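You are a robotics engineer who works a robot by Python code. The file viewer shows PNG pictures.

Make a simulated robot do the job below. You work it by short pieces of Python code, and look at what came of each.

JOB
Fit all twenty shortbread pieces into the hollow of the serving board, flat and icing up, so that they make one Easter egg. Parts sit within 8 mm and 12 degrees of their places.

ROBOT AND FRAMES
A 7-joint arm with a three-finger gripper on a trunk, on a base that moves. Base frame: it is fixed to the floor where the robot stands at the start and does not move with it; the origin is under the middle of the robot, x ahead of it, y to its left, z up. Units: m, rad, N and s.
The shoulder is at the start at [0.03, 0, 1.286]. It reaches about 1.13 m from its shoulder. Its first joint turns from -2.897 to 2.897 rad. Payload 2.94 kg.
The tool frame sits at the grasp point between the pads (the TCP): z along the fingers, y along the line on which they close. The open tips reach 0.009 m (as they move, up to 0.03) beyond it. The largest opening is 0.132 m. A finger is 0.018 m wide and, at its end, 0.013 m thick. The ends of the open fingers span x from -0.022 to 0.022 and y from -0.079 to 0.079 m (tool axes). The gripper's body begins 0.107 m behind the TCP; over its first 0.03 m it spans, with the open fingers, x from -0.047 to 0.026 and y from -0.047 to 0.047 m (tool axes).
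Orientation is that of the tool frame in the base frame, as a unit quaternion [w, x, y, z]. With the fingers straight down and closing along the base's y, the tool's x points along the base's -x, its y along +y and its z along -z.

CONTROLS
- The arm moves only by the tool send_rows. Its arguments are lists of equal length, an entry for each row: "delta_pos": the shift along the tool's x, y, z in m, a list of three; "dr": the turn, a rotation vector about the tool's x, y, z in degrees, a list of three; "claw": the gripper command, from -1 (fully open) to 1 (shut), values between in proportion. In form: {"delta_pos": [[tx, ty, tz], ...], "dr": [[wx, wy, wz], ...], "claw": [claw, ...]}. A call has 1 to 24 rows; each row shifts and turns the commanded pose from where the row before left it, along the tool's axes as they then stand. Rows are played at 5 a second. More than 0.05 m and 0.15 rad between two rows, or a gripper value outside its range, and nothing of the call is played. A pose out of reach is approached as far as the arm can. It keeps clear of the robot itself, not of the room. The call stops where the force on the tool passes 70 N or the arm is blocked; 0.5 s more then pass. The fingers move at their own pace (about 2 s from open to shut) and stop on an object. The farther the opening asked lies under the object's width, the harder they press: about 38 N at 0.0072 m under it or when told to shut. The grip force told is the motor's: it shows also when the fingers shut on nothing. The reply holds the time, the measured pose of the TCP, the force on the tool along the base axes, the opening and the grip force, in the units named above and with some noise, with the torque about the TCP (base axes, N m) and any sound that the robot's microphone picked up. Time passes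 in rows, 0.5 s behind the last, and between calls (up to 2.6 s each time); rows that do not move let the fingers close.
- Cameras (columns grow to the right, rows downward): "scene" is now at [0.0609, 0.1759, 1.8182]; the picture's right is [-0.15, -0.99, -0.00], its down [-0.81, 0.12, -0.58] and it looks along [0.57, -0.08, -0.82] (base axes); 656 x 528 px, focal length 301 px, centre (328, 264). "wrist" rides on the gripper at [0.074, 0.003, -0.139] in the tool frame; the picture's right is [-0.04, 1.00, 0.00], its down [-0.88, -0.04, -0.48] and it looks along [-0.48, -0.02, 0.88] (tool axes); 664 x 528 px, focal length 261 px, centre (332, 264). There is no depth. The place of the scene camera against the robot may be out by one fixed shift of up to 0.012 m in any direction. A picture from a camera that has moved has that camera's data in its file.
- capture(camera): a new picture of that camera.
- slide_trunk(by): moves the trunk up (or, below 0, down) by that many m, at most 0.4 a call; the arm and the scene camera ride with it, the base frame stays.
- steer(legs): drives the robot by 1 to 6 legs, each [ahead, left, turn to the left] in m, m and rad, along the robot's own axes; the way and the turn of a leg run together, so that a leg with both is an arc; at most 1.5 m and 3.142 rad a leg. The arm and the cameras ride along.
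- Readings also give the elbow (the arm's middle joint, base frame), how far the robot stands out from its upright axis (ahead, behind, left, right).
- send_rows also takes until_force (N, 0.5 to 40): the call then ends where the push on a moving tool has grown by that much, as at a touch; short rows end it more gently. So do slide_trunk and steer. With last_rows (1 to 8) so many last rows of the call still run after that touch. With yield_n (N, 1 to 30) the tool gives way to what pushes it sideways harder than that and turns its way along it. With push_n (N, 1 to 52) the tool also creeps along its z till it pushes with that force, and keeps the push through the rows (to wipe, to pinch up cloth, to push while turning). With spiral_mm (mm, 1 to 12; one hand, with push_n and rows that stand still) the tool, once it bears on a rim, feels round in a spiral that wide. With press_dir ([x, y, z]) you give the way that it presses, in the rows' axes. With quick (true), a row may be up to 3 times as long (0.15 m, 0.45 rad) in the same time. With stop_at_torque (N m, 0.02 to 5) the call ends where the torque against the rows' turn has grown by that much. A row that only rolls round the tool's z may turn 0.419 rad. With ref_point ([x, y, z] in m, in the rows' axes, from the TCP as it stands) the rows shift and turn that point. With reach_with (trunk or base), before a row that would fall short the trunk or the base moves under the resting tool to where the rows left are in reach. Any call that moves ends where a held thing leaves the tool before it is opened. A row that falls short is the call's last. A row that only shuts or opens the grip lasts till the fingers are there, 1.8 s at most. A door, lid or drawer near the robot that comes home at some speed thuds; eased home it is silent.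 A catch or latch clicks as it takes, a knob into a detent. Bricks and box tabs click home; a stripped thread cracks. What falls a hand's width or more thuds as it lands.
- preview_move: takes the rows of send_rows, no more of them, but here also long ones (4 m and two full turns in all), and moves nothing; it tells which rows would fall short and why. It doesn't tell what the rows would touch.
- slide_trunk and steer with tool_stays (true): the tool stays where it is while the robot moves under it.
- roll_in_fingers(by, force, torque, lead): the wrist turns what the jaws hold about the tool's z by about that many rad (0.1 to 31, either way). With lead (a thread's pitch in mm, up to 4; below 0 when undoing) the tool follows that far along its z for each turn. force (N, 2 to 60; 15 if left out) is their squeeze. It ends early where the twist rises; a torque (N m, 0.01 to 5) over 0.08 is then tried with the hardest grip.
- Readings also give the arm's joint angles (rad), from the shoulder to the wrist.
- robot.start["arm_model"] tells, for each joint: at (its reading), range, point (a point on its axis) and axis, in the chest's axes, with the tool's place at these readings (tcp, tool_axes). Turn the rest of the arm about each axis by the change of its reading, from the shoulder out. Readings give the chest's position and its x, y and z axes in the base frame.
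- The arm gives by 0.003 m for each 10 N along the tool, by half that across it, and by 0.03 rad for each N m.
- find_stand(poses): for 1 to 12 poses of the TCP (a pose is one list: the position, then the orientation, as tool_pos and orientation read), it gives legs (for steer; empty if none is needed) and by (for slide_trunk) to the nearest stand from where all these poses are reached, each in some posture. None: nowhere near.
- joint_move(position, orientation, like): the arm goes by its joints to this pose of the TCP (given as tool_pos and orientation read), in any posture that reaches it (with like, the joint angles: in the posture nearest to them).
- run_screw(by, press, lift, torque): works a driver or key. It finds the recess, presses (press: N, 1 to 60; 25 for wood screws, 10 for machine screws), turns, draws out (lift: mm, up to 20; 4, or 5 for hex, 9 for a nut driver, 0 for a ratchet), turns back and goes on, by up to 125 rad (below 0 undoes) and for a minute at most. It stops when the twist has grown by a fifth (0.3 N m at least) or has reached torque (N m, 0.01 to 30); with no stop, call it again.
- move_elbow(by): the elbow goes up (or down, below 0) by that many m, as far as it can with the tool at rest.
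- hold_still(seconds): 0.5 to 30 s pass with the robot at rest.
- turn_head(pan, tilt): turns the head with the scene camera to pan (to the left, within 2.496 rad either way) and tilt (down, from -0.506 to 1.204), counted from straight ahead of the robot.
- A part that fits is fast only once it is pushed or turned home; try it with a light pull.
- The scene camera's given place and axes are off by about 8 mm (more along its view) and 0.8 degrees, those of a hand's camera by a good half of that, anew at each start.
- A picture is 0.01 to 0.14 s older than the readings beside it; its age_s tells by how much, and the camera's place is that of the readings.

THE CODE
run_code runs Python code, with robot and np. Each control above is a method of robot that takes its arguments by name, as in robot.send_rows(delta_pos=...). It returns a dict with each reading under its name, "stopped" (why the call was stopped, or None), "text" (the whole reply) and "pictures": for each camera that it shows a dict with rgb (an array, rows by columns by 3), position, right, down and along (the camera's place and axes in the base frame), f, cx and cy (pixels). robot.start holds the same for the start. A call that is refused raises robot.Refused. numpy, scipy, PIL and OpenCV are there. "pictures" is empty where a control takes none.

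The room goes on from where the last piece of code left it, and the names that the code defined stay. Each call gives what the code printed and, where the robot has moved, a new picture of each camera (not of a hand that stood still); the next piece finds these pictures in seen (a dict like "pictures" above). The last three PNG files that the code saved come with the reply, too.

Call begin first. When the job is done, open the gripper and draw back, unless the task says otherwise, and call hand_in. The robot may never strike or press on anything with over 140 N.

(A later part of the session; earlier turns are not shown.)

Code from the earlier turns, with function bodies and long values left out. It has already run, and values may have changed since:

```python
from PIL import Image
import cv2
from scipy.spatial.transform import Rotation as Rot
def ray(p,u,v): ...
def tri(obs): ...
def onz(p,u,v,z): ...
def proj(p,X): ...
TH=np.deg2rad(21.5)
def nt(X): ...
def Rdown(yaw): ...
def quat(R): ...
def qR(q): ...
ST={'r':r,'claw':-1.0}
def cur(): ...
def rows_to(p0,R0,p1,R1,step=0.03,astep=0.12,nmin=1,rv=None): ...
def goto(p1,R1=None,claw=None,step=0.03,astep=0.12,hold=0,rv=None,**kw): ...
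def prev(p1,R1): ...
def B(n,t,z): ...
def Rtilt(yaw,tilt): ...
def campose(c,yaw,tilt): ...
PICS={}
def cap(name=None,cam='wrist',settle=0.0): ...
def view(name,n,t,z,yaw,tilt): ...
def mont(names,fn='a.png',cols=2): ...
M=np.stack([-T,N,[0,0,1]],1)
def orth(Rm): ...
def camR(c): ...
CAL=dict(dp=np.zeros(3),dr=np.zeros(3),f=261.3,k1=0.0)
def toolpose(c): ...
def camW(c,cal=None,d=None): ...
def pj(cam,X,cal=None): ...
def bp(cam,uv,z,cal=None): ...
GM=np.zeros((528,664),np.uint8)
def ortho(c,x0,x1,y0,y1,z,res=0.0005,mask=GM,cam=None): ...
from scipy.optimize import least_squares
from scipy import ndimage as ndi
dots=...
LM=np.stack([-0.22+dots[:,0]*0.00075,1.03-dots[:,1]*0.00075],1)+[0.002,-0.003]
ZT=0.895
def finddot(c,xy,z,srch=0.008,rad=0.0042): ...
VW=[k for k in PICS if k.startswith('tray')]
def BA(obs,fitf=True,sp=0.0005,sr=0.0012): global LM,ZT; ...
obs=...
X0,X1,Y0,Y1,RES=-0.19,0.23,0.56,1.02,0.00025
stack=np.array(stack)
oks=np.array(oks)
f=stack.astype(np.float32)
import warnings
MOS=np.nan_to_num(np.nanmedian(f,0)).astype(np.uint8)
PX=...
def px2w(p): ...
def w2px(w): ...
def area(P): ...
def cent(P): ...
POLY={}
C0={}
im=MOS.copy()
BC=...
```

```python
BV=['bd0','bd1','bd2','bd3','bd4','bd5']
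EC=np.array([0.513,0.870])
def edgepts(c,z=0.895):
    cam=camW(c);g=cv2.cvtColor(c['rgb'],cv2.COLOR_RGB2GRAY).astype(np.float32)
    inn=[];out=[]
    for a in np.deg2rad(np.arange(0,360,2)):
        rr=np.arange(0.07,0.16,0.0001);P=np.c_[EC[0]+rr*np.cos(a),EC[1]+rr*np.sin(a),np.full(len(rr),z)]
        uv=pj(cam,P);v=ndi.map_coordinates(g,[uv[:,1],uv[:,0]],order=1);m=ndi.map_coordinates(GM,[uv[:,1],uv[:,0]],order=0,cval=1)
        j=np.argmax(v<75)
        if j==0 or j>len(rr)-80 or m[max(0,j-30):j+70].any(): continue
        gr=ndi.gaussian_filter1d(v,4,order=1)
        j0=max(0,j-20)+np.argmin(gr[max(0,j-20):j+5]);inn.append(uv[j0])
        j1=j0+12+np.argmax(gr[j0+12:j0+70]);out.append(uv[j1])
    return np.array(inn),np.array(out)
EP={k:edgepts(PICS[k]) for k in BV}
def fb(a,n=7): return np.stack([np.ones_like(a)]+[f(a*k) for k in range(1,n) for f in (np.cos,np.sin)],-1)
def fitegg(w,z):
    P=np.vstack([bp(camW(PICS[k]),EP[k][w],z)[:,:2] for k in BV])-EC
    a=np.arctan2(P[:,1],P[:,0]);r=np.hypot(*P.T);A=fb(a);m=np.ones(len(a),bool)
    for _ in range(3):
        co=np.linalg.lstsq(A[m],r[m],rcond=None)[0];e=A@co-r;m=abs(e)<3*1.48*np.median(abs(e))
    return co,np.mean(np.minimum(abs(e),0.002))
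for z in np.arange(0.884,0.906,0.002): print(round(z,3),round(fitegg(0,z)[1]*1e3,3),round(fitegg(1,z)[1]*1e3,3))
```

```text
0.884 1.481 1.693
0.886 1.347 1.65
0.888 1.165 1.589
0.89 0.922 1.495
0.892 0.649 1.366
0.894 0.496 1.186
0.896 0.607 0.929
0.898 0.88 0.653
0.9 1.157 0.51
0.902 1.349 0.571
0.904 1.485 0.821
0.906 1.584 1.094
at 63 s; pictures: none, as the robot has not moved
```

```python
def resb(x):
    zf,zr=x[:2];co=x[2:15];dR=x[15];D=x[16:].reshape(-1,6);o=[]
    for v,k in enumerate(BV):
        cam=camW(PICS[k],d=D[v])
        for w,z in ((0,zf),(1,zr)):
            P=bp(cam,EP[k][w],z)[:,:2]-EC;o.append((fb(np.arctan2(P[:,1],P[:,0]))@co+dR*w-np.hypot(*P.T))/0.0004)
    return np.r_[np.concatenate(o),(D[:,:3]/0.0005).ravel(),(D[:,3:]/0.0008).ravel()]
sol=least_squares(resb,np.r_[0.894,0.900,fitegg(0,0.894)[0],0,np.zeros(36)],loss='soft_l1',x_scale='jac')
print(sol.x[:2],sol.x[15],np.median(abs(sol.fun))*0.4);D=sol.x[16:].reshape(-1,6);print((D*1e3).round(2))
for v,k in enumerate(BV):PICS[k]['adj']=D[v]
ECO=sol.x[2:15].copy();ECO[0]+=sol.x[15]/2;ZF,ZR=sol.x[:2]
aa=np.deg2rad(np.arange(0,360,1.));EGG=EC+(fb(aa)@ECO)[:,None]*np.c_[np.cos(aa),np.sin(aa)]
print('egg area',area(EGG),cent(EGG))
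Q=EGG-cent(EGG);print(cv2.minAreaRect((Q*1000).astype(np.float32)))
# edge matching
def rot2(a): return np.array([[np.cos(a),-np.sin(a)],[np.sin(a),np.cos(a)]])
LAB=cv2.cvtColor(cv2.GaussianBlur(MOS,(0,0),1.5),cv2.COLOR_RGB2LAB).astype(np.float32)
def prof(i,j,n=30,ins=0.0025):
    P=POLY[i]+C0[i];a=P[j];b=P[(j+1)%len(P)];L=np.linalg.norm(b-a);d=(b-a)/L;nn=np.array([-d[1],d[0]])
    t=np.linspace(0.003,L-0.003,n);q=w2px(a+t[:,None]*d+nn*ins)
    v=np.stack([ndi.map_coordinates(LAB[...,c],[q[:,1],q[:,0]],order=1) for c in (1,2)],-1)-128
    return L,v/(np.linalg.norm(v,axis=1,keepdims=True)+8)
E={(i,j):prof(i,j) for i in POLY for j in range(len(POLY[i]))}
for a in E:
    if E[a][0]<0.012: continue
    c=sorted([(abs(E[a][0]-E[b][0])*100+np.linalg.norm(E[a][1]-E[b][1][::-1],axis=1).mean(),b) for b in E if b[0]!=a[0]])[:3]
    print(a,round(E[a][0]*1e3),[(b,round(sc,2),round(E[b][0]*1e3)) for sc,b in c if sc<0.9])
```

```text
np.float64(0.75), 30), ((4, 2), np.float64(0.83), 23)]
(6, 3) 17 [((2, 1), np.float64(0.18), 17), ((16, 2), np.float64(0.22), 18), ((14, 5), np.float64(0.29), 16)]
(6, 4) 35 [((7, 0), np.float64(0.21), 35), ((18, 1), np.float64(0.23), 34), ((3, 2), np.float64(0.24), 35)]
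(6, 5) 58 [((18, 0), np.float64(0.12), 58), ((18, 4), np.float64(0.57), 59), ((4, 4), np.float64(0.62), 53)]
(6, 6) 16 [((18, 5), np.float64(0.32), 18), ((4, 0), np.float64(0.53), 20), ((4, 1), np.float64(0.59), 21)]
(7, 0) 35 [((6, 4), np.float64(0.21), 35), ((18, 1), np.float64(0.27), 34), ((3, 2), np.float64(0.27), 35)]
(7, 1) 33 [((14, 6), np.float64(0.05), 33), ((18, 1), np.float64(0.12), 34), ((6, 4), np.float64(0.34), 35)]
(7, 2) 43 [((19, 4), np.float64(0.14), 43), ((16, 1), np.float64(0.41), 45), ((19, 2), np.float64(0.44), 42)]
(7, 3) 43 [((11, 1), np.float64(0.14), 43), ((8, 2), np.float64(0.45), 45), ((9, 2), np.float64(0.56), 44)]
(7, 4) 19 [((14, 3), np.float64(0.19), 20), ((19, 3), np.float64(0.2), 20), ((16, 2), np.float64(0.2), 18)]
(8, 0) 38 [((13, 3), np.float64(0.56), 38), ((10, 3), np.float64(0.56), 36), ((11, 4), np.float64(0.81), 38)]
(8, 1) 33 [((17, 4), np.float64(0.32), 32), ((15, 2), np.float64(0.52), 33), ((10, 1), np.float64(0.66), 34)]
(8, 2) 45 [((7, 3), np.float64(0.45), 43), ((9, 2), np.float64(0.45), 44), ((11, 1), np.float64(0.58), 43)]
(8, 3) 17 [((0, 0), np.float64(0.25), 18), ((0, 7), np.float64(0.28), 18), ((9, 1), np.float64(0.31), 18)]
(8, 4) 29 [((17, 1), np.float64(0.25), 27), ((5, 5), np.float64(0.36), 33), ((13, 4), np.float64(0.59), 30)]
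(9, 0) 41 [((16, 1), np.float64(0.43), 45), ((19, 4), np.float64(0.5), 43), ((19, 2), np.float64(0.52), 42)]
(9, 1) 18 [((0, 0), np.float64(0.16), 18), ((0, 7), np.float64(0.18), 18), ((8, 3), np.float64(0.31), 17)]
(9, 2) 44 [((8, 2), np.float64(0.45), 45), ((0, 1), np.float64(0.56), 44), ((7, 3), np.float64(0.56), 43)]
(9, 3) 49 []
(10, 0) 25 [((14, 1), np.float64(0.04), 25), ((15, 5), np.float64(0.09), 24), ((13, 1), np.float64(0.14), 24)]
(10, 1) 34 [((13, 4), np.float64(0.51), 30), ((5, 5), np.float64(0.58), 33), ((17, 3), np.float64(0.64), 34)]
(10, 2) 19 [((17, 0), np.float64(0.09), 18), ((15, 3), np.float64(0.51), 23), ((18, 5), np.float64(0.63), 18)]
(10, 3) 36 [((13, 3), np.float64(0.41), 38), ((5, 5), np.float64(0.42), 33), ((15, 2), np.float64(0.53), 33)]
(10, 4) 54 [((15, 6), np.float64(0.48), 55)]
(11, 0) 21 [((0, 7), np.float64(0.4), 18), ((0, 0), np.float64(0.42), 18), ((0, 4), np.float64(0.45), 23)]
(11, 1) 43 [((7, 3), np.float64(0.14), 43), ((8, 2), np.float64(0.58), 45), ((9, 2), np.float64(0.68), 44)]
(11, 2) 24 [((16, 0), np.float64(0.15), 25), ((0, 4), np.float64(0.34), 23), ((4, 2), np.float64(0.47), 23)]
(11, 4) 38 [((10, 3), np.float64(0.66), 36), ((17, 2), np.float64(0.69), 40), ((13, 3), np.float64(0.72), 38)]
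(11, 5) 33 [((17, 4), np.float64(0.24), 32), ((15, 2), np.float64(0.48), 33), ((5, 5), np.float64(0.6), 33)]
(12, 0) 38 [((3, 2), np.float64(0.52), 35), ((6, 4), np.float64(0.52), 35), ((5, 3), np.float64(0.58), 38)]
(12, 1) 21 [((16, 3), np.float64(0.15), 21), ((16, 4), np.float64(0.16), 23), ((14, 3), np.float64(0.24), 20)]
(12, 2) 36 [((6, 4), np.float64(0.3), 35), ((7, 0), np.float64(0.39), 35), ((18, 1), np.float64(0.51), 34)]
(12, 3) 23 [((16, 4), np.float64(0.06), 23), ((16, 3), np.float64(0.25), 21), ((14, 3), np.float64(0.4), 20)]
(12, 4) 23 [((16, 4), np.float64(0.01), 23), ((16, 3), np.float64(0.25), 21), ((14, 3), np.float64(0.36), 20)]
(12, 5) 27 [((16, 4), np.float64(0.48), 23), ((7, 1), np.float64(0.68), 33), ((14, 6), np.float64(0.71), 33)]
(12, 6) 15 [((19, 0), np.float64(0.13), 16), ((2, 5), np.float64(0.14), 16), ((14, 5), np.float64(0.21), 16)]
(13, 0) 37 [((3, 0), np.float64(0.13), 37), ((1, 5), np.float64(0.21), 36), ((5, 3), np.float64(0.22), 38)]
(13, 1) 24 [((10, 0), np.float64(0.14), 25), ((15, 5), np.float64(0.14), 24), ((14, 1), np.float64(0.18), 25)]
(13, 2) 28 [((17, 1), np.float64(0.9), 27)]
(13, 3) 38 [((10, 3), np.float64(0.41), 36), ((8, 0), np.float64(0.56), 38), ((11, 4), np.float64(0.72), 38)]
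(13, 4) 30 [((5, 4), np.float64(0.37), 31), ((10, 1), np.float64(0.51), 34), ((8, 4), np.float64(0.59), 29)]
(14, 0) 26 [((10, 0), np.float64(0.15), 25), ((15, 5), np.float64(0.22), 24), ((13, 1), np.float64(0.28), 24)]
(14, 1) 25 [((10, 0), np.float64(0.04), 25), ((15, 5), np.float64(0.1), 24), ((13, 1), np.float64(0.18), 24)]
(14, 2) 19 [((15, 4), np.float64(0.07), 18), ((2, 2), np.float64(0.17), 20), ((7, 4), np.float64(0.56), 19)]
(14, 3) 20 [((19, 3), np.float64(0.06), 20), ((16, 3), np.float64(0.18), 21), ((7, 4), np.float64(0.19), 19)]
(14, 4) 23 [((12, 4), np.float64(0.83), 23), ((16, 4), np.float64(0.83), 23), ((12, 3), np.float64(0.84), 23)]
(14, 5) 16 [((19, 0), np.float64(0.09), 16), ((2, 5), np.float64(0.09), 16), ((2, 1), np.float64(0.16), 17)]
(14, 6) 33 [((7, 1), np.float64(0.05), 33), ((18, 1), np.float64(0.13), 34), ((6, 4), np.float64(0.32), 35)]
(14, 7) 34 [((1, 3), np.float64(0.28), 34), ((1, 2), np.float64(0.43), 33), ((1, 5), np.float64(0.45), 36)]
(15, 1) 36 [((16, 6), np.float64(0.15), 36), ((0, 5), np.float64(0.31), 35), ((11, 1), np.float64(0.75), 43)]
(15, 2) 33 [((5, 5), np.float64(0.39), 33), ((17, 3), np.float64(0.43), 34), ((11, 5), np.float64(0.48), 33)]
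(15, 3) 23 [((17, 0), np.float64(0.51), 18), ((10, 2), np.float64(0.51), 19), ((17, 1), np.float64(0.56), 27)]
(15, 4) 18 [((14, 2), np.float64(0.07), 19), ((2, 2), np.float64(0.23), 20), ((6, 3), np.float64(0.59), 17)]
(15, 5) 24 [((10, 0), np.float64(0.09), 25), ((14, 1), np.float64(0.1), 25), ((13, 1), np.float64(0.14), 24)]
(15, 6) 55 [((10, 4), np.float64(0.48), 54)]
(16, 0) 25 [((11, 2), np.float64(0.15), 24), ((0, 4), np.float64(0.35), 23), ((11, 0), np.float64(0.46), 21)]
(16, 1) 45 [((7, 2), np.float64(0.41), 43), ((9, 0), np.float64(0.43), 41), ((3, 3), np.float64(0.52), 45)]
(16, 2) 18 [((2, 1), np.float64(0.09), 17), ((7, 4), np.float64(0.2), 19), ((6, 3), np.float64(0.22), 17)]
(16, 3) 21 [((12, 1), np.float64(0.15), 21), ((14, 3), np.float64(0.18), 20), ((19, 3), np.float64(0.21), 20)]
(16, 4) 23 [((12, 4), np.float64(0.01), 23), ((12, 3), np.float64(0.06), 23), ((12, 1), np.float64(0.16), 21)]
(16, 5) 30 [((0, 5), np.float64(0.73), 35), ((6, 2), np.float64(0.75), 30), ((1, 1), np.float64(0.85), 28)]
(16, 6) 36 [((15, 1), np.float64(0.15), 36), ((0, 5), np.float64(0.24), 35), ((7, 3), np.float64(0.8), 43)]
(17, 0) 18 [((10, 2), np.float64(0.09), 19), ((15, 3), np.float64(0.51), 23), ((18, 5), np.float64(0.68), 18)]
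(17, 1) 27 [((8, 4), np.float64(0.25), 29), ((15, 3), np.float64(0.56), 23), ((5, 5), np.float64(0.58), 33)]
(17, 2) 40 [((11, 4), np.float64(0.69), 38), ((19, 1), np.float64(0.78), 41), ((5, 1), np.float64(0.86), 42)]
(17, 3) 34 [((15, 2), np.float64(0.43), 33), ((10, 1), np.float64(0.64), 34), ((5, 5), np.float64(0.72), 33)]
(17, 4) 32 [((11, 5), np.float64(0.24), 33), ((8, 1), np.float64(0.32), 33), ((5, 5), np.float64(0.59), 33)]
(18, 0) 58 [((6, 5), np.float64(0.12), 58), ((4, 4), np.float64(0.69), 53)]
(18, 1) 34 [((7, 1), np.float64(0.12), 33), ((14, 6), np.float64(0.13), 33), ((6, 4), np.float64(0.23), 35)]
(18, 3) 14 [((12, 6), np.float64(0.25), 15), ((19, 0), np.float64(0.29), 16), ((2, 5), np.float64(0.33), 16)]
(18, 4) 59 [((6, 5), np.float64(0.57), 58), ((4, 4), np.float64(0.82), 53)]
(18, 5) 18 [((4, 0), np.float64(0.24), 20), ((6, 0), np.float64(0.25), 16), ((4, 1), np.float64(0.3), 21)]
(19, 0) 16 [((2, 5), np.float64(0.07), 16), ((14, 5), np.float64(0.09), 16), ((12, 6), np.float64(0.13), 15)]
(19, 1) 41 [((9, 0), np.float64(0.55), 41), ((16, 1), np.float64(0.57), 45), ((7, 2), np.float64(0.59), 43)]
(19, 2) 42 [((7, 2), np.float64(0.44), 43), ((9, 0), np.float64(0.52), 41), ((12, 0), np.float64(0.71), 38)]
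(19, 3) 20 [((14, 3), np.float64(0.06), 20), ((7, 4), np.float64(0.2), 19), ((16, 3), np.float64(0.21), 21)]
(19, 4) 43 [((7, 2), np.float64(0.14), 43), ((9, 0), np.float64(0.5), 41), ((16, 1), np.float64(0.55), 45)]
at 63 s; pictures: none, as the robot has not moved
```

```python
print(ZF,ZR,sol.x[15],'egg area',area(EGG),cent(EGG),cv2.minAreaRect((Q*1000).astype(np.float32)));print((D*1e3).round(1))
GAP=0.003
def place(i,ps): return POLY[i]@rot2(ps[2]).T+ps[:2]
RIM={(6,0),(6,1),(6,2),(6,6),(4,0),(4,1),(4,2),(12,3),(12,4),(12,5),(14,2),(14,3),(14,4),(14,5),(16,3),(16,4),(16,5),(15,2),(15,3),(15,4),(2,0),(2,1),(2,2),(2,6),(13,1),(13,2),(18,5)}
CD={(a,b):np.linalg.norm(E[a][1]-E[b][1][::-1],axis=1).mean() for a in E for b in E if a[0]!=b[0]}
EK=[a for a in E if E[a][0]>0.01 and a not in RIM]
def ends(P,j): return P[j],P[(j+1)%len(P)]
def inter(P,Q): 
    return cv2.intersectConvexConvex((P*1e3).astype(np.float32),(Q*1e3).astype(np.float32))[0]
def score(i,ps,PL):
    P=place(i,ps);sc=0;mm=[]
    for k,Q in PL.items():
        if np.linalg.norm(Q.mean(0)-ps[:2])>0.09: continue
        ov=inter(P,Q);sc-=ov*0.6
        if ov>80:return -999,[]
        for j in range(len(P)):
            if (i,j) not in EK: continue
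            a,b=ends(P,j)
            for l in range(len(Q)):
                if (k,l) not in EK: continue
                c,d=ends(Q,l);e=max(np.linalg.norm(a-d),np.linalg.norm(b-c))
                if e<0.009:
                    sc+=(E[i,j][0]*1e3+10)*(1-CD[(i,j),(k,l)]/0.8-abs(E[i,j][0]-E[k,l][0])*50-max(0,e-0.004)*50);mm.append(((i,j),(k,l)))
    return sc,mm
beam=[(0,{6:np.array([0,0,-np.pi/2])},[])]
for step in range(19):
    new={}
    for sc0,PS,MM in beam:
        PL={k:place(k,p) for k,p in PS.items()};used={x for m in MM for x in m}
        for b in EK:
            if b[0] not in PS or b in used: continue
            c,d=ends(PL[b[0]],b[1]);u=(d-c)/np.linalg.norm(d-c);mid=(c+d)/2+GAP*np.array([u[1],-u[0]])
            for a in EK:
                if a[0] in PS or abs(E[a][0]-E[b][0])>0.007 or CD[a,b]>0.65: continue
                p,q=ends(POLY[a[0]],a[1]);an=np.arctan2(-u[1],-u[0])-np.arctan2(*(q-p)[::-1])
                ps=np.r_[mid-rot2(an)@((p+q)/2),an];sc,mm=score(a[0],ps,PL)
                if sc<0: continue
                key=frozenset(frozenset(m) for m in MM+mm)
                if key not in new or new[key][0]<sc0+sc: new[key]=(sc0+sc,{**PS,a[0]:ps},MM+mm)
    if not new: break
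    beam=sorted(new.values(),key=lambda x:-x[0])[:12]
print(step,[round(b[0]) for b in beam]);_,PS,MM=beam[0];print(len(PS),MM)
def draw(PS,x0,x1,y0,y1,res=0.00025,bg=None):
    Wd=int(round((x1-x0)/res));H=int(round((y1-y0)/res));im=np.full((H,Wd,3),60,np.uint8) if bg is None else bg.copy()
    X,Y=np.meshgrid(x0+np.arange(Wd)*res,y1-np.arange(H)*res);G=np.stack([X,Y],-1)
    for i,ps in PS.items():
        P=place(i,ps);q=np.stack([(P[:,0]-x0)/res,(y1-P[:,1])/res],-1)
        m=np.zeros((H,Wd),np.uint8);cv2.fillPoly(m,[np.round(q*16).astype(np.int32)],1,8,4);m=m>0
        uv=np.round(w2px((G[m]-ps[:2])@rot2(ps[2])+C0[i])).astype(int);im[m]=MOS[uv[:,1],uv[:,0]]
        cv2.putText(im,str(i),(int((ps[0]-x0)/res)-10,int((y1-ps[1])/res)+8),0,0.8,(0,0,0),2)
    return im
Image.fromarray(draw(PS,-0.12,0.2,-0.26,0.07,0.0003)).save('a.png')
```

```text
1.121551237273363 1.1216556692675301 3.263056513544161e-05 egg area 1.3485916931371689e-05 [0.51415641 0.87020034] ((0.11251497268676758, 0.02684307098388672), (4.629594802856445, 3.7390499114990234), 59.99842071533203)
[[ -8.    8.4 -36.1  -0.2  -0.2  -0. ]
 [ 75.2  39.8  -0.2  -0.2   0.1  -0. ]
 [ 41.  -66.4  -0.5   0.1   0.2  -0. ]
 [ 36.2  83.8   1.3  -0.2   0.2   0. ]
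 [-33.7  51.    0.1  -0.2  -0.2  -0. ]
 [-82.7  -0.4   1.3   0.1  -0.2  -0.1]]
18 [841, 841, 827, 824, 820, 814, 814, 814, 814, 813, 813, 813]
19 [((18, 0), (6, 5)), ((7, 1), (6, 4)), ((7, 0), (18, 1)), ((11, 1), (7, 3)), ((16, 2), (6, 3)), ((16, 1), (7, 2)), ((16, 0), (11, 2)), ((15, 1), (16, 6)), ((17, 4), (11, 5)), ((10, 3), (11, 4)), ((10, 4), (15, 6)), ((10, 2), (17, 0)), ((14, 1), (15, 5)), ((14, 0), (10, 0)), ((0, 3), (7, 4)), ((0, 4), (11, 0)), ((0, 5), (17, 3)), ((13, 4), (10, 1)), ((13, 0), (14, 7)), ((9, 1), (0, 0)), ((19, 0), (18, 3)), ((19, 1), (0, 1)), ((19, 2), (9, 0)), ((8, 3), (0, 7)), ((8, 2), (9, 2)), ((1, 3), (14, 6)), ((3, 0), (1, 5)), ((5, 5), (8, 4)), ((12, 0), (3, 2)), ((2, 4), (3, 3)), ((2, 5), (12, 6))]
at 63 s; pictures: a.png
```

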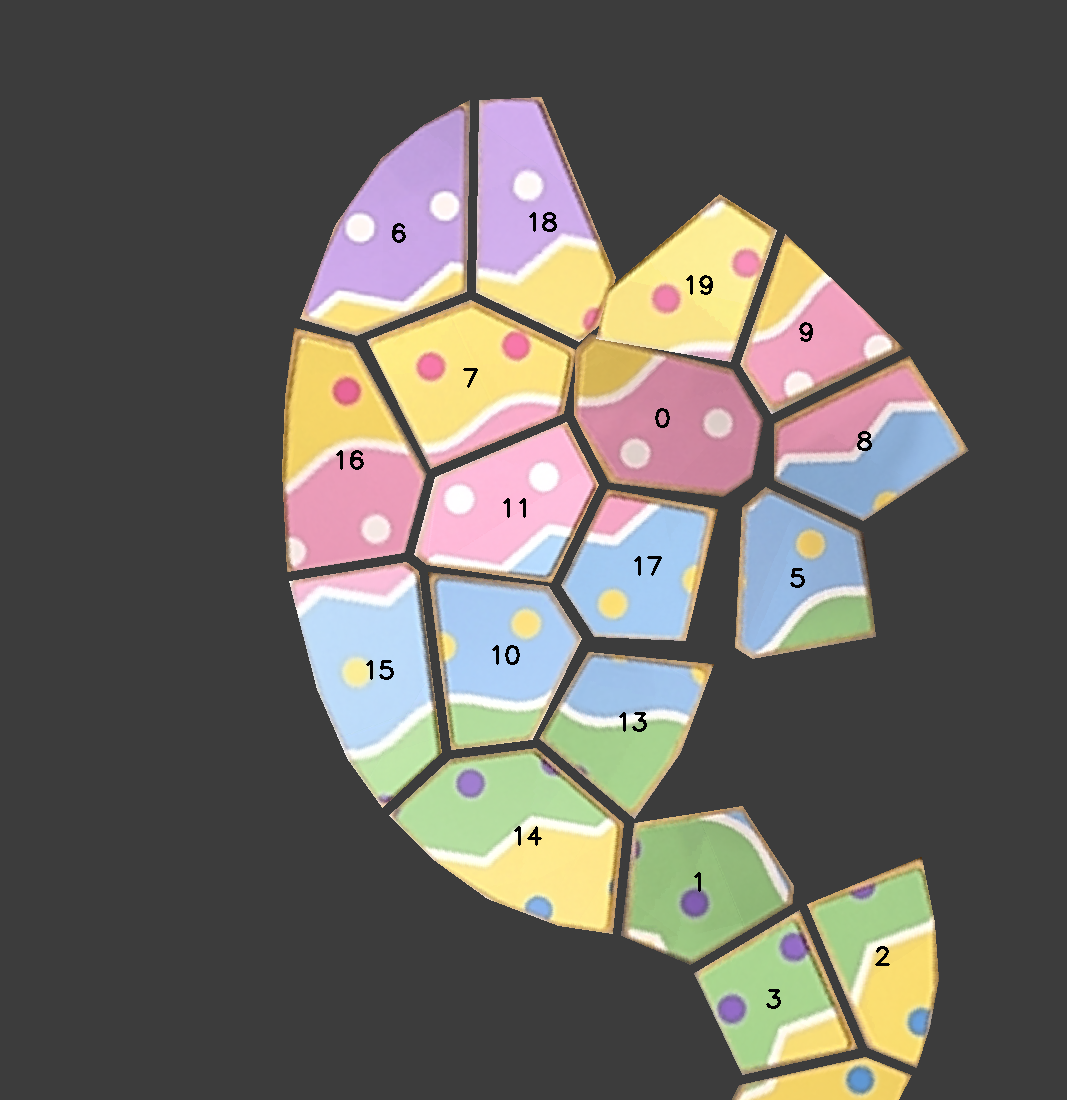

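```python
for k in BV: PICS[k].pop('adj',None)
def resb(x):
    zf,zr=x[:2];co=x[2:15];dR=x[15];D=x[16:].reshape(-1,6);o=[]
    for v,k in enumerate(BV):
        cam=camW(PICS[k],d=D[v])
        for w,z in ((0,zf),(1,zr)):
            P=bp(cam,EP[k][w],z)[:,:2]-EC;o.append((fb(np.arctan2(P[:,1],P[:,0]))@co+dR*w-np.hypot(*P.T))/0.0006*0.24/(cam[0][2]-z))
    return np.r_[np.concatenate(o),(D[:,:3]/0.0004).ravel(),(D[:,3:]/0.0006).ravel()]
sol=least_squares(resb,np.r_[0.894,0.900,fitegg(0,0.894)[0],0,np.zeros(36)],loss='soft_l1',x_scale='jac')
print(sol.x[:2],sol.x[15],np.median(abs(sol.fun))*0.6);D=sol.x[16:].reshape(-1,6);print((D*1e3).round(1))
for v,k in enumerate(BV):PICS[k]['adj']=D[v]
ECO=sol.x[2:15].copy();ECO[0]+=sol.x[15]/2;ZF,ZR=sol.x[:2]
EGG=EC+(fb(aa)@ECO)[:,None]*np.c_[np.cos(aa),np.sin(aa)]
print('egg area',area(EGG),cent(EGG),cv2.minAreaRect(((EGG-cent(EGG))*1000).astype(np.float32)))
MM=[((18,0),(6,5)),((7,1),(6,4)),((7,0),(18,1)),((11,1),(7,3)),((16,2),(6,3)),((16,1),(7,2)),((16,0),(11,2)),((15,1),(16,6)),((17,4),(11,5)),((10,3),(11,4)),((10,4),(15,6)),((10,2),(17,0)),((14,1),(15,5)),((14,0),(10,0)),((0,3),(7,4)),((0,4),(11,0)),((0,5),(17,3)),((9,1),(0,0)),((19,0),(18,3)),((19,1),(0,1)),((19,2),(9,0)),((8,3),(0,7)),((8,2),(9,2)),((5,5),(8,4)),((12,0),(3,2)),((2,4),(3,3)),((2,5),(12,6)),
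((1,3),(14,7)),((1,2),(10,1)),((1,1),(17,1)),((1,4),(12,1)),((1,5),(3,1)),((12,2),(14,6)),((3,0),(5,3)),((2,3),(13,0)),((13,4),(5,4)),((13,3),(8,0)),((5,1),(17,2)),((19,4),(4,5)),((4,4),(18,4))]
PS[4]=np.r_[PS[18][:2]+[0.035,0],0.6]
def resp(x):
    g=x[60];Ps=x[:60].reshape(20,3);o=[]
    for a,b in MM:
        p,q=ends(place(a[0],Ps[a[0]]),a[1]);c,d=ends(place(b[0],Ps[b[0]]),b[1])
        u=(q-p)+(c-d);u/=np.linalg.norm(u);nn=np.array([u[1],-u[0]])
        o+=[((d-p)@nn-g)/0.0005,((c-q)@nn-g)/0.0005,((d+c-p-q)@u/2)/0.002]
    return np.r_[o,(Ps[6]-[0,0,-np.pi/2])*1e3]
x=np.r_[np.array([PS[i] for i in range(20)]).ravel(),0.003]
x=least_squares(lambda x:resp(np.r_[x[:60],0.003]),x).x;x[60]=0.003
so=least_squares(resp,x,loss='soft_l1');print('gap',so.x[60],np.abs(so.fun).max(),np.sqrt((so.fun**2).mean()))
PS={i:so.x[3*i:3*i+3] for i in range(20)}
Image.fromarray(draw(PS,-0.08,0.2,-0.25,0.07,0.0003)).save('a.png')
```

```text
[0.89421379 0.89970739] 0.001769168032949295 0.30339730868215103
[[ 0.1  0.3 -0.6  0.2  0.1 -0.7]
 [ 0.1  0.   0.   0.  -0.2  0. ]
 [-1.2 -0.  -0.3  0.1  0.3  1.2]
 [ 0.4 -0.5 -0.   0.  -0.2  0.4]
 [-0.9 -0.1  0.2  0.1  0.3 -0.3]
 [-0.   0.   0.7  0.2  0.  -0.3]]
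egg area 0.04141312217899454 [0.51133614 0.86834354] ((1.0692596435546875, 4.9531097412109375), (263.232177734375, 202.52212524414062), 78.84895324707031)
gap 0.0024506494613087547 2.5763458675298994 0.710858418624938
at 63 s; pictures: a.png
```

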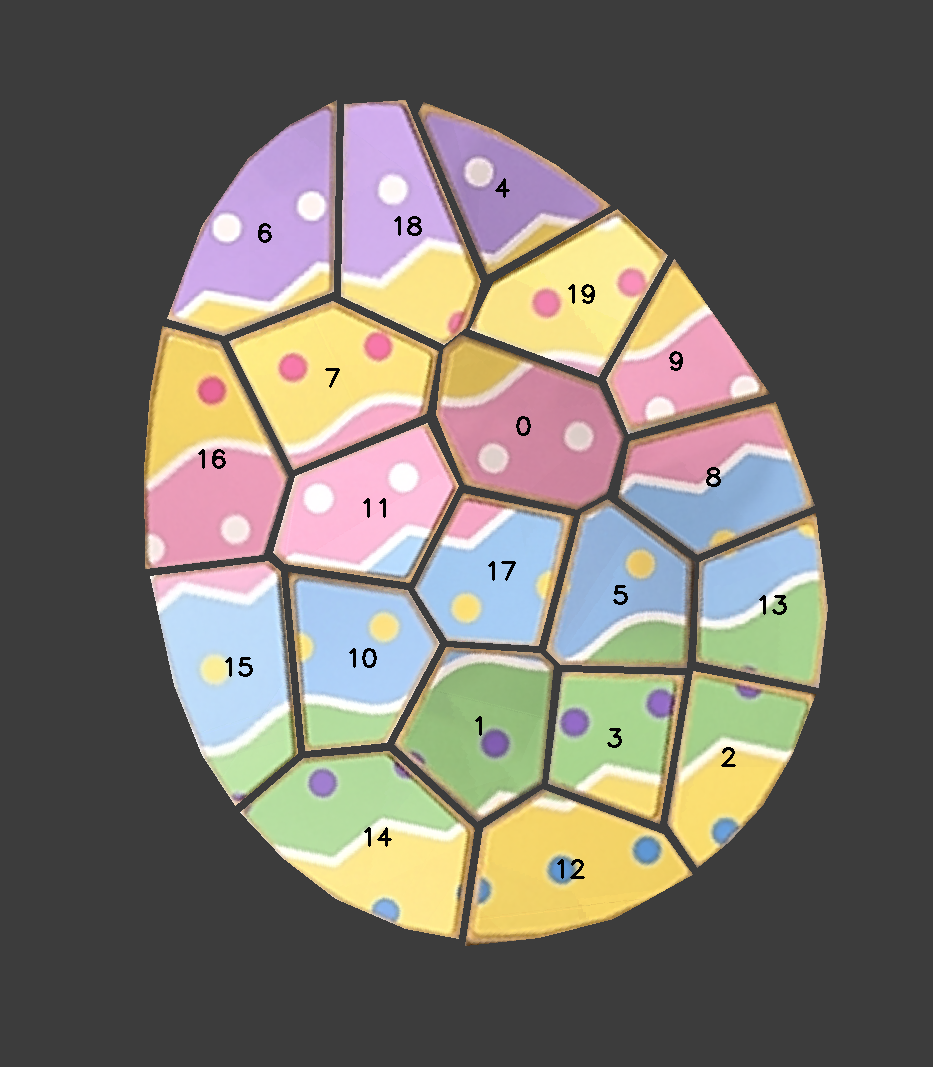

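```python
RIMV=[]
rimE=set(RIM)|{(19,3),(9,3),(8,1)}
for (i,j) in rimE:
    P=place(i,PS[i]);RIMV+= [P[j],P[(j+1)%len(P)]]
RIMV=np.array(RIMV);cA=sum(area(POLY[i])*PS[i][:2] for i in PS)/sum(area(POLY[i]) for i in PS)
def eggd(P):
    P=P-EC;a=np.arctan2(P[...,1],P[...,0]);r=fb(a)@ECO;dr=(fb(a+1e-3)@ECO-r)/1e-3
    return (r-np.hypot(P[...,0],P[...,1]))*r/np.hypot(r,dr)
so=least_squares(lambda x:(eggd((RIMV-cA)@rot2(x[2]).T+x[:2])-x[3])*1e3,np.r_[cent(EGG),-0.4,0.003]);print(so.x,so.fun.std(),so.fun.min(),so.fun.max())
TG={i:np.r_[rot2(so.x[2])@(PS[i][:2]-cA)+so.x[:2],PS[i][2]+so.x[2]] for i in PS}
bx=(0.38,0.65,0.72,1.03)
bg,_=ortho(PICS['bd0'],*bx,ZR,0.0003);im=draw(TG,*bx,0.0003,bg);Image.fromarray(im).save('a.png')
# thickness: overlay of piece bottoms at trial heights
outs=[]
for k,i in (('tray4',8),('tray11',0),('tray1',16),('tray7',15)):
    c=PICS[k];cam=camW(c);u=pj(cam,np.r_[C0[i],ZT]);u0=(u-50).astype(int).clip(0)
    im=cv2.resize(c['rgb'][u0[1]:u0[1]+100,u0[0]:u0[0]+100],None,fx=6,fy=6,interpolation=cv2.INTER_CUBIC)
    im=np.pad(im,((0,600-im.shape[0]),(0,600-im.shape[1]),(0,0)))
    for h,col in ((0,(255,0,0)),(0.014,(0,255,0)),(0.018,(0,255,255)),(0.022,(255,0,255))):
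        q=(pj(cam,np.c_[POLY[i]+C0[i],np.full(len(POLY[i]),ZT-h)])-u0+0.5)*6-0.5
        cv2.polylines(im,[np.round(q*16).astype(np.int32)],True,col,1,cv2.LINE_AA,4)
    outs.append(im)
Image.fromarray(np.vstack([np.hstack(outs[:2]),np.hstack(outs[2:])])).save('b.png')
def Wp(X,Y,z): return M@np.array([X,Y,z])
def Ry(deg): return Rdown(TH+np.deg2rad(deg))
goto(Wp(0.4,0.75,1.05),Ry(60));r=goto(Wp(0.30,0.65,1.02),Ry(0),hold=2)
for n,cl in (('g0',0.0),('g1',0.3),('g2',0.5),('g3',1.0)):
    ST['claw']=cl;r=robot.send_rows(delta_pos=[[0,0,0]]*6,dr=[[0,0,0]]*6,claw=[cl]*6);ST['r']=r;print(cl,r['grip_width'],r['gripper_force'],r['tool_pos']);cap(n);cap(n+'s','scene')
mont(['g0','g1','g2','g3'],'c.png')
```

```text
[ 0.511009    0.86814341 -0.53176291  0.00235324] 0.7326330907065222 -1.9460393766525461 1.5327388393051926
0.0 0.0658 0.1 [0.7138, -0.0441, 1.0208]
0.3 0.0458 0.1 [0.7135, -0.044, 1.0209]
0.5 0.0328 0.1 [0.7135, -0.0439, 1.021]
1.0 0.0 31.3 [0.7135, -0.0437, 1.0212]
at 77 s; pictures: scene, wrist, a.png, b.png, c.png
```

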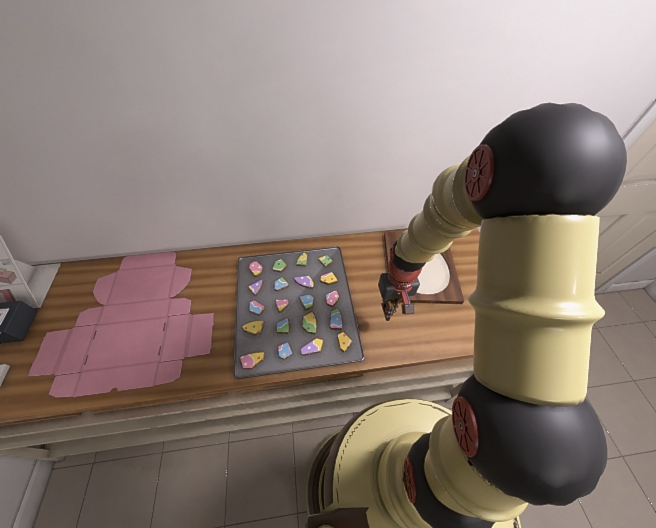

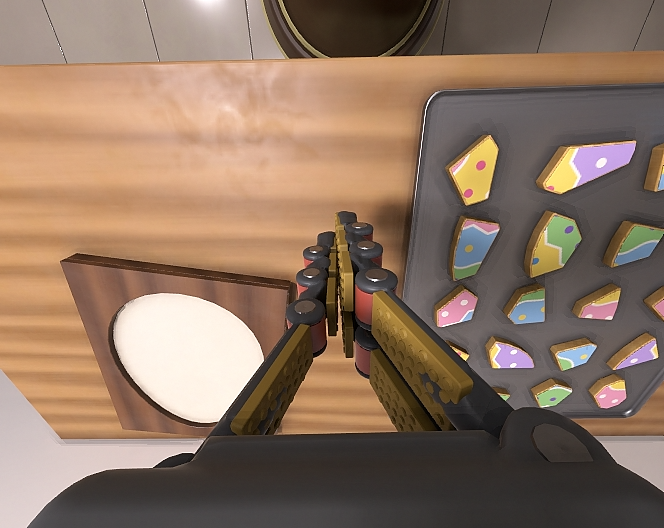

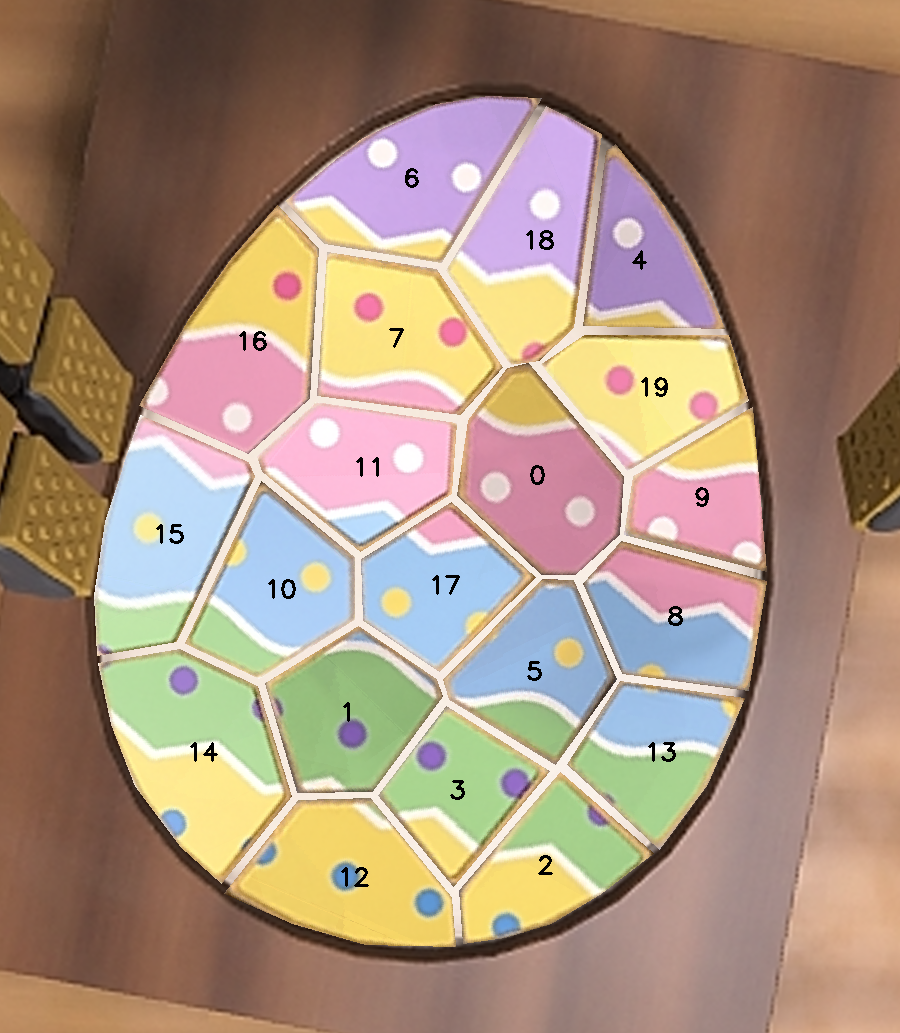

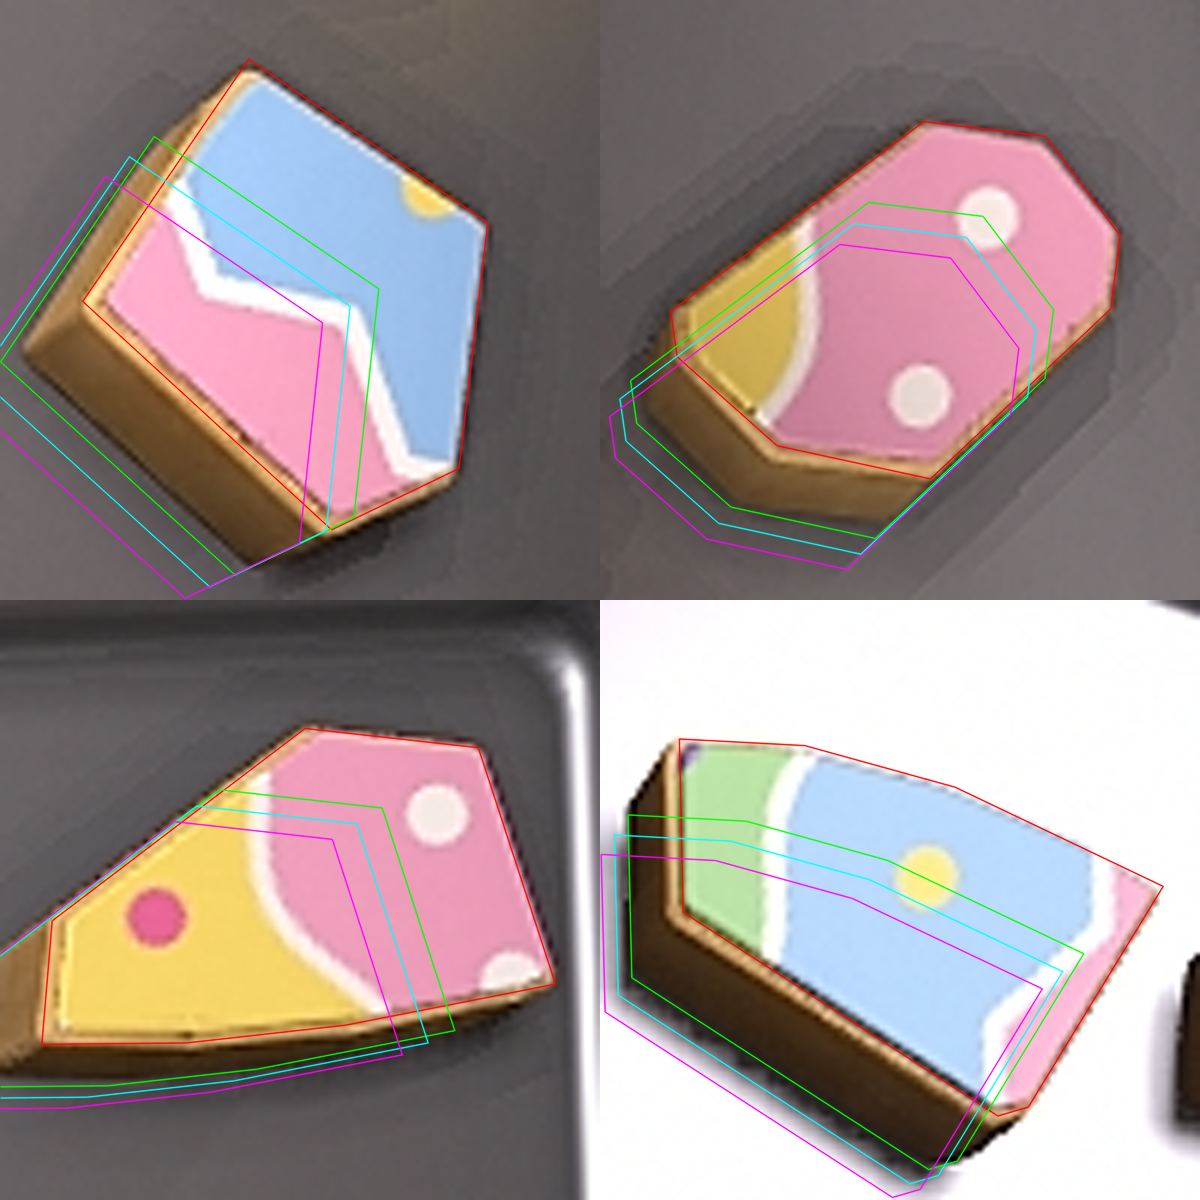

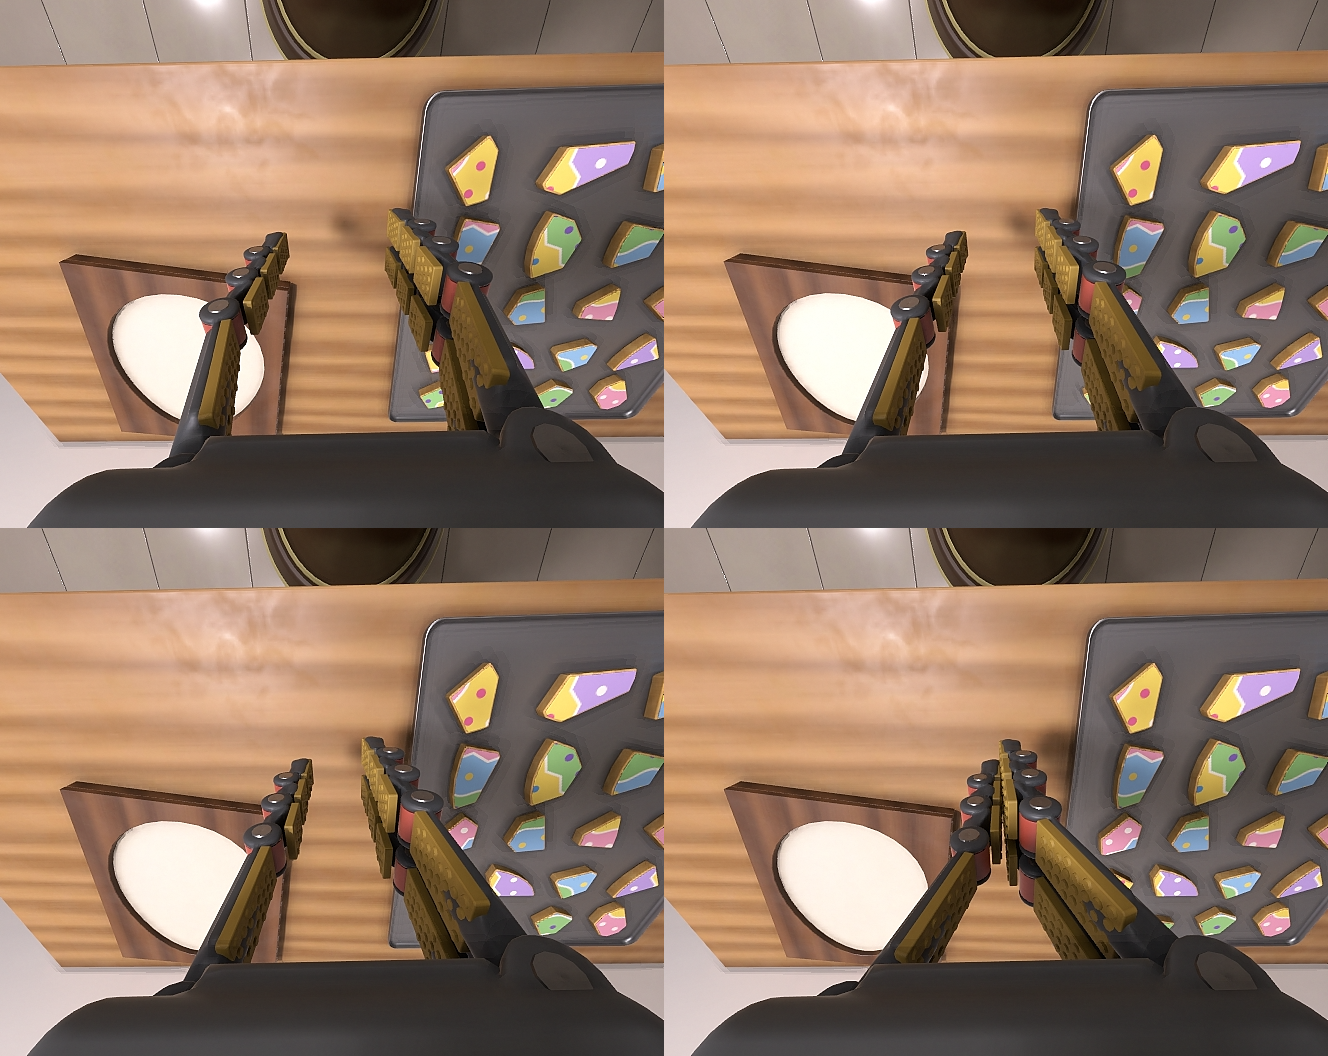

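```python
def W2(p): return M.T@np.array(p)
def clawof(w): return float(np.clip(1-w/0.0659,-1,1))
def grip(w,n=1):
    ST['claw']=clawof(w);r=robot.send_rows(delta_pos=[[0,0,0]]*n,dr=[[0,0,0]]*n,claw=[ST['claw']]*n);ST['r']=r;return r
def still(n=3):
    r=robot.send_rows(delta_pos=[[0,0,0]]*n,dr=[[0,0,0]]*n,claw=[ST['claw']]*n);ST['r']=r;return r
grip(0.066)
goto(Wp(0.51,0.86,0.98),Ry(0));r=goto(Wp(0.51,0.86,0.935),Ry(0),hold=2)
for w in (0.066,0.05,0.035):
    grip(w);r=still();f0=r.get('mean force')
    r=robot.send_rows(delta_pos=[[0,0,0.001]]*22,dr=[[0,0,0]]*22,claw=[ST['claw']]*22,until_force=2.5);ST['r']=r
    print(w,r['stopped'],W2(r['tool_pos']),r['contact_force'],f0)
    for _ in range(2):
        r=still(4);print('   ',W2(r['tool_pos']),r['mean force'],r['grip_width'],r['wrist_torque'])
    cap('touch%d'%(w*1000))
    r=goto(Wp(0.51,0.86,0.935),Ry(0),hold=2)
print(r['text'])
Image.fromarray(np.vstack([cv2.resize(PICS[k]['rgb'][190:330,230:450],None,fx=4,fy=4,interpolation=cv2.INTER_CUBIC) for k in ('touch66','touch35')])).save('a.png')
```

```text
0.066 stopped in row 19: the force on the tool changed by as much as was asked; the commanded pose now lies on the row's line, as far along as the tool got [0.51277163 0.86054756 0.9226    ] [0.0, -0.7, -0.4] [-0.28, -0.07, 0.04]
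    [0.51277163 0.86054756 0.9226    ] [-0.06, -0.32, 0.02] 0.0662 [-0.01, 0.0, -0.03]
    [0.51277163 0.86054756 0.9226    ] [0.24, -0.1, 0.1] 0.0662 [0.0, -0.04, 0.0]
0.05 stopped in row 13: the force on the tool changed by as much as was asked; the commanded pose now lies on the row's line, as far along as the tool got [0.50949543 0.86205305 0.9232    ] [0.4, 0.6, 0.7] [-0.02, 0.17, 0.27]
    [0.5095011  0.86097603 0.9234    ] [0.19, 0.3, 0.14] 0.0498 [-0.06, -0.03, 0.01]
    [0.5095011  0.86097603 0.9234    ] [-0.09, -0.29, -0.3] 0.0498 [-0.02, -0.02, -0.01]
0.035 stopped in row 15: the force on the tool changed by as much as was asked; the commanded pose now lies on the row's line, as far along as the tool got [0.51120126 0.85901658 0.9233    ] [0.4, 1.5, 0.9] [0.31, 0.29, -0.15]
    [0.51112795 0.85883049 0.9234    ] [0.32, -0.06, 0.33] 0.035 [0.0, -0.01, 0.0]
    [0.51116461 0.85892353 0.9234    ] [-0.08, -0.07, 0.1] 0.035 [-0.04, -0.01, 0.02]
time_s: 106.7
tool_pos: [0.9873, -0.1589, 0.9345]
orientation: [-0.001, -0.189, 0.982, 0.001]
contact_force: [1.1, 0.0, 0.0]
mean force: [-0.12, 0.16, 0.41]
wrist_torque: [0.01, 0.01, -0.01]
grip_width: 0.035
gripper_force: 0.1
joint angles: [0.415, 0.787, 0.353, 1.311, 0.003, 0.686, -0.429]
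elbow: [0.6872, -0.1479, 1.5002]
joints allow a turn about the tool's z of: [3.316, -2.443]
trunk travel left (down, up): [-0.351, 0.189]
robot x, y, heading: [0.282, -0.1373, 0.365]
stands out: [0.718, 0.29, 0.271, 0.332]
chest position: [0.2879, -0.1381, 1.2863]
chest axes: [[0.9335, 0.3585, -0.006], [-0.3585, 0.9335, 0.0015], [0.0061, 0.0008, 1.0]]
head pan, tilt: [-0.15, 0.949]
at 107 s; pictures: scene, wrist, a.png
```

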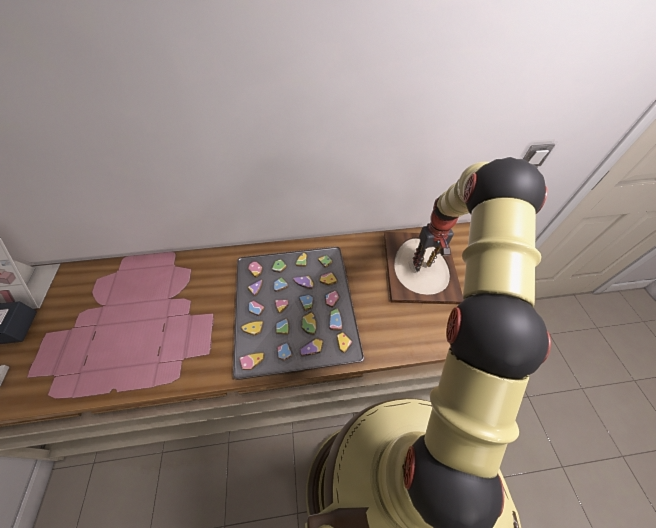

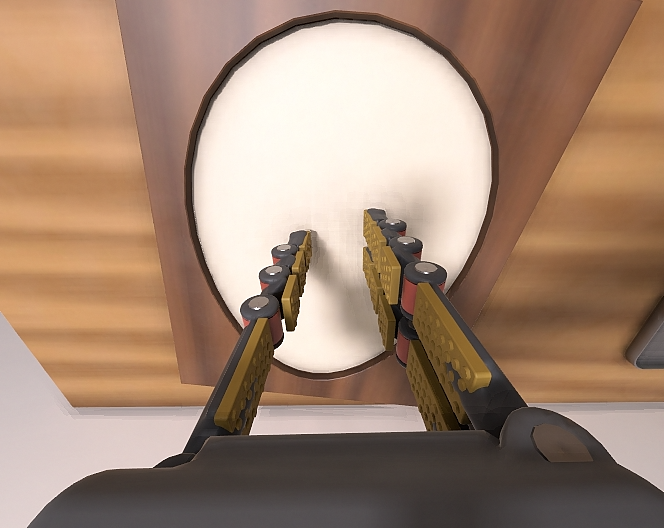

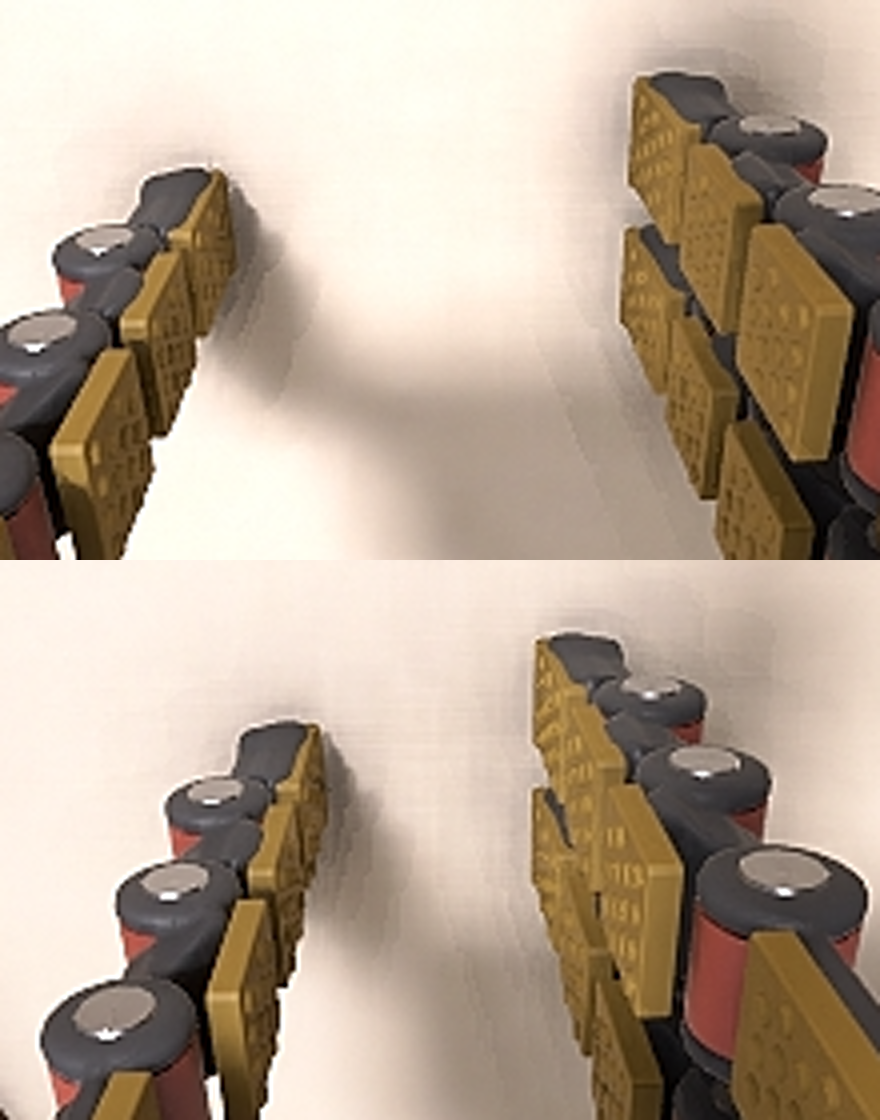

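```python
def rerr(R): return np.rad2deg(Rot.from_matrix(cur()[1]@R.T).as_rotvec())
goto(Wp(0.45,0.8,0.99),Ry(0),hold=1);r=goto(Wp(-0.11,0.659,0.99),Ry(0),hold=2,step=0.04)
p=Wp(-0.11,0.659,0.93)
for k in range(3):
    r=goto(p,Ry(0),hold=3);print((W2(cur()[0]-p)*1e3).round(1),rerr(Ry(0)).round(2),r['time_s'])
for k in range(4):
    r=still(2);c=cap();print('  ',(W2(cur()[0]-p)*1e3).round(1),rerr(Ry(0)).round(2),(W2(toolpose(c)[0]-p)*1e3).round(1))
r=robot.send_rows(delta_pos=[[0,0,0.001]]*22,dr=[[0,0,0]]*22,claw=[ST['claw']]*22,until_force=2.5);ST['r']=r
print(r['stopped'],W2(r['tool_pos']),r['contact_force']);r=still(3);print(W2(r['tool_pos']),r['mean force'])
r=goto(Wp(-0.11,0.659,0.96),Ry(0),hold=2)
```

```text
[ 0.3  0.7 -2. ] [-0.13  0.09 -0.3 ] 114.1
[ 0.7 -1.4 -0.3] [-0.11 -0.02  0.18] 115.0
[-0.5  2.2 -0.5] [-0.11 -0.02  0.18] 115.9
   [-0.5  2.2 -0.5] [-0.11 -0.02  0.18] [0.3 1.7 0.3]
   [-0.5  2.2 -0.5] [-0.11 -0.02  0.18] [0.3 1.8 0.3]
   [-0.5  2.2 -0.5] [-0.11 -0.02  0.18] [0.3 1.8 0.3]
   [-0.5  2.2 -0.5] [-0.11 -0.02  0.18] [0.3 1.8 0.3]
stopped in row 19: the force on the tool changed by as much as was asked; the commanded pose now lies on the row's line, as far along as the tool got [-0.10866848  0.65973295  0.914     ] [-0.3, -0.3, -0.7]
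[-0.10980189  0.65985698  0.9137    ] [0.39, 0.45, -0.04]
at 124 s; pictures: scene, wrist
```

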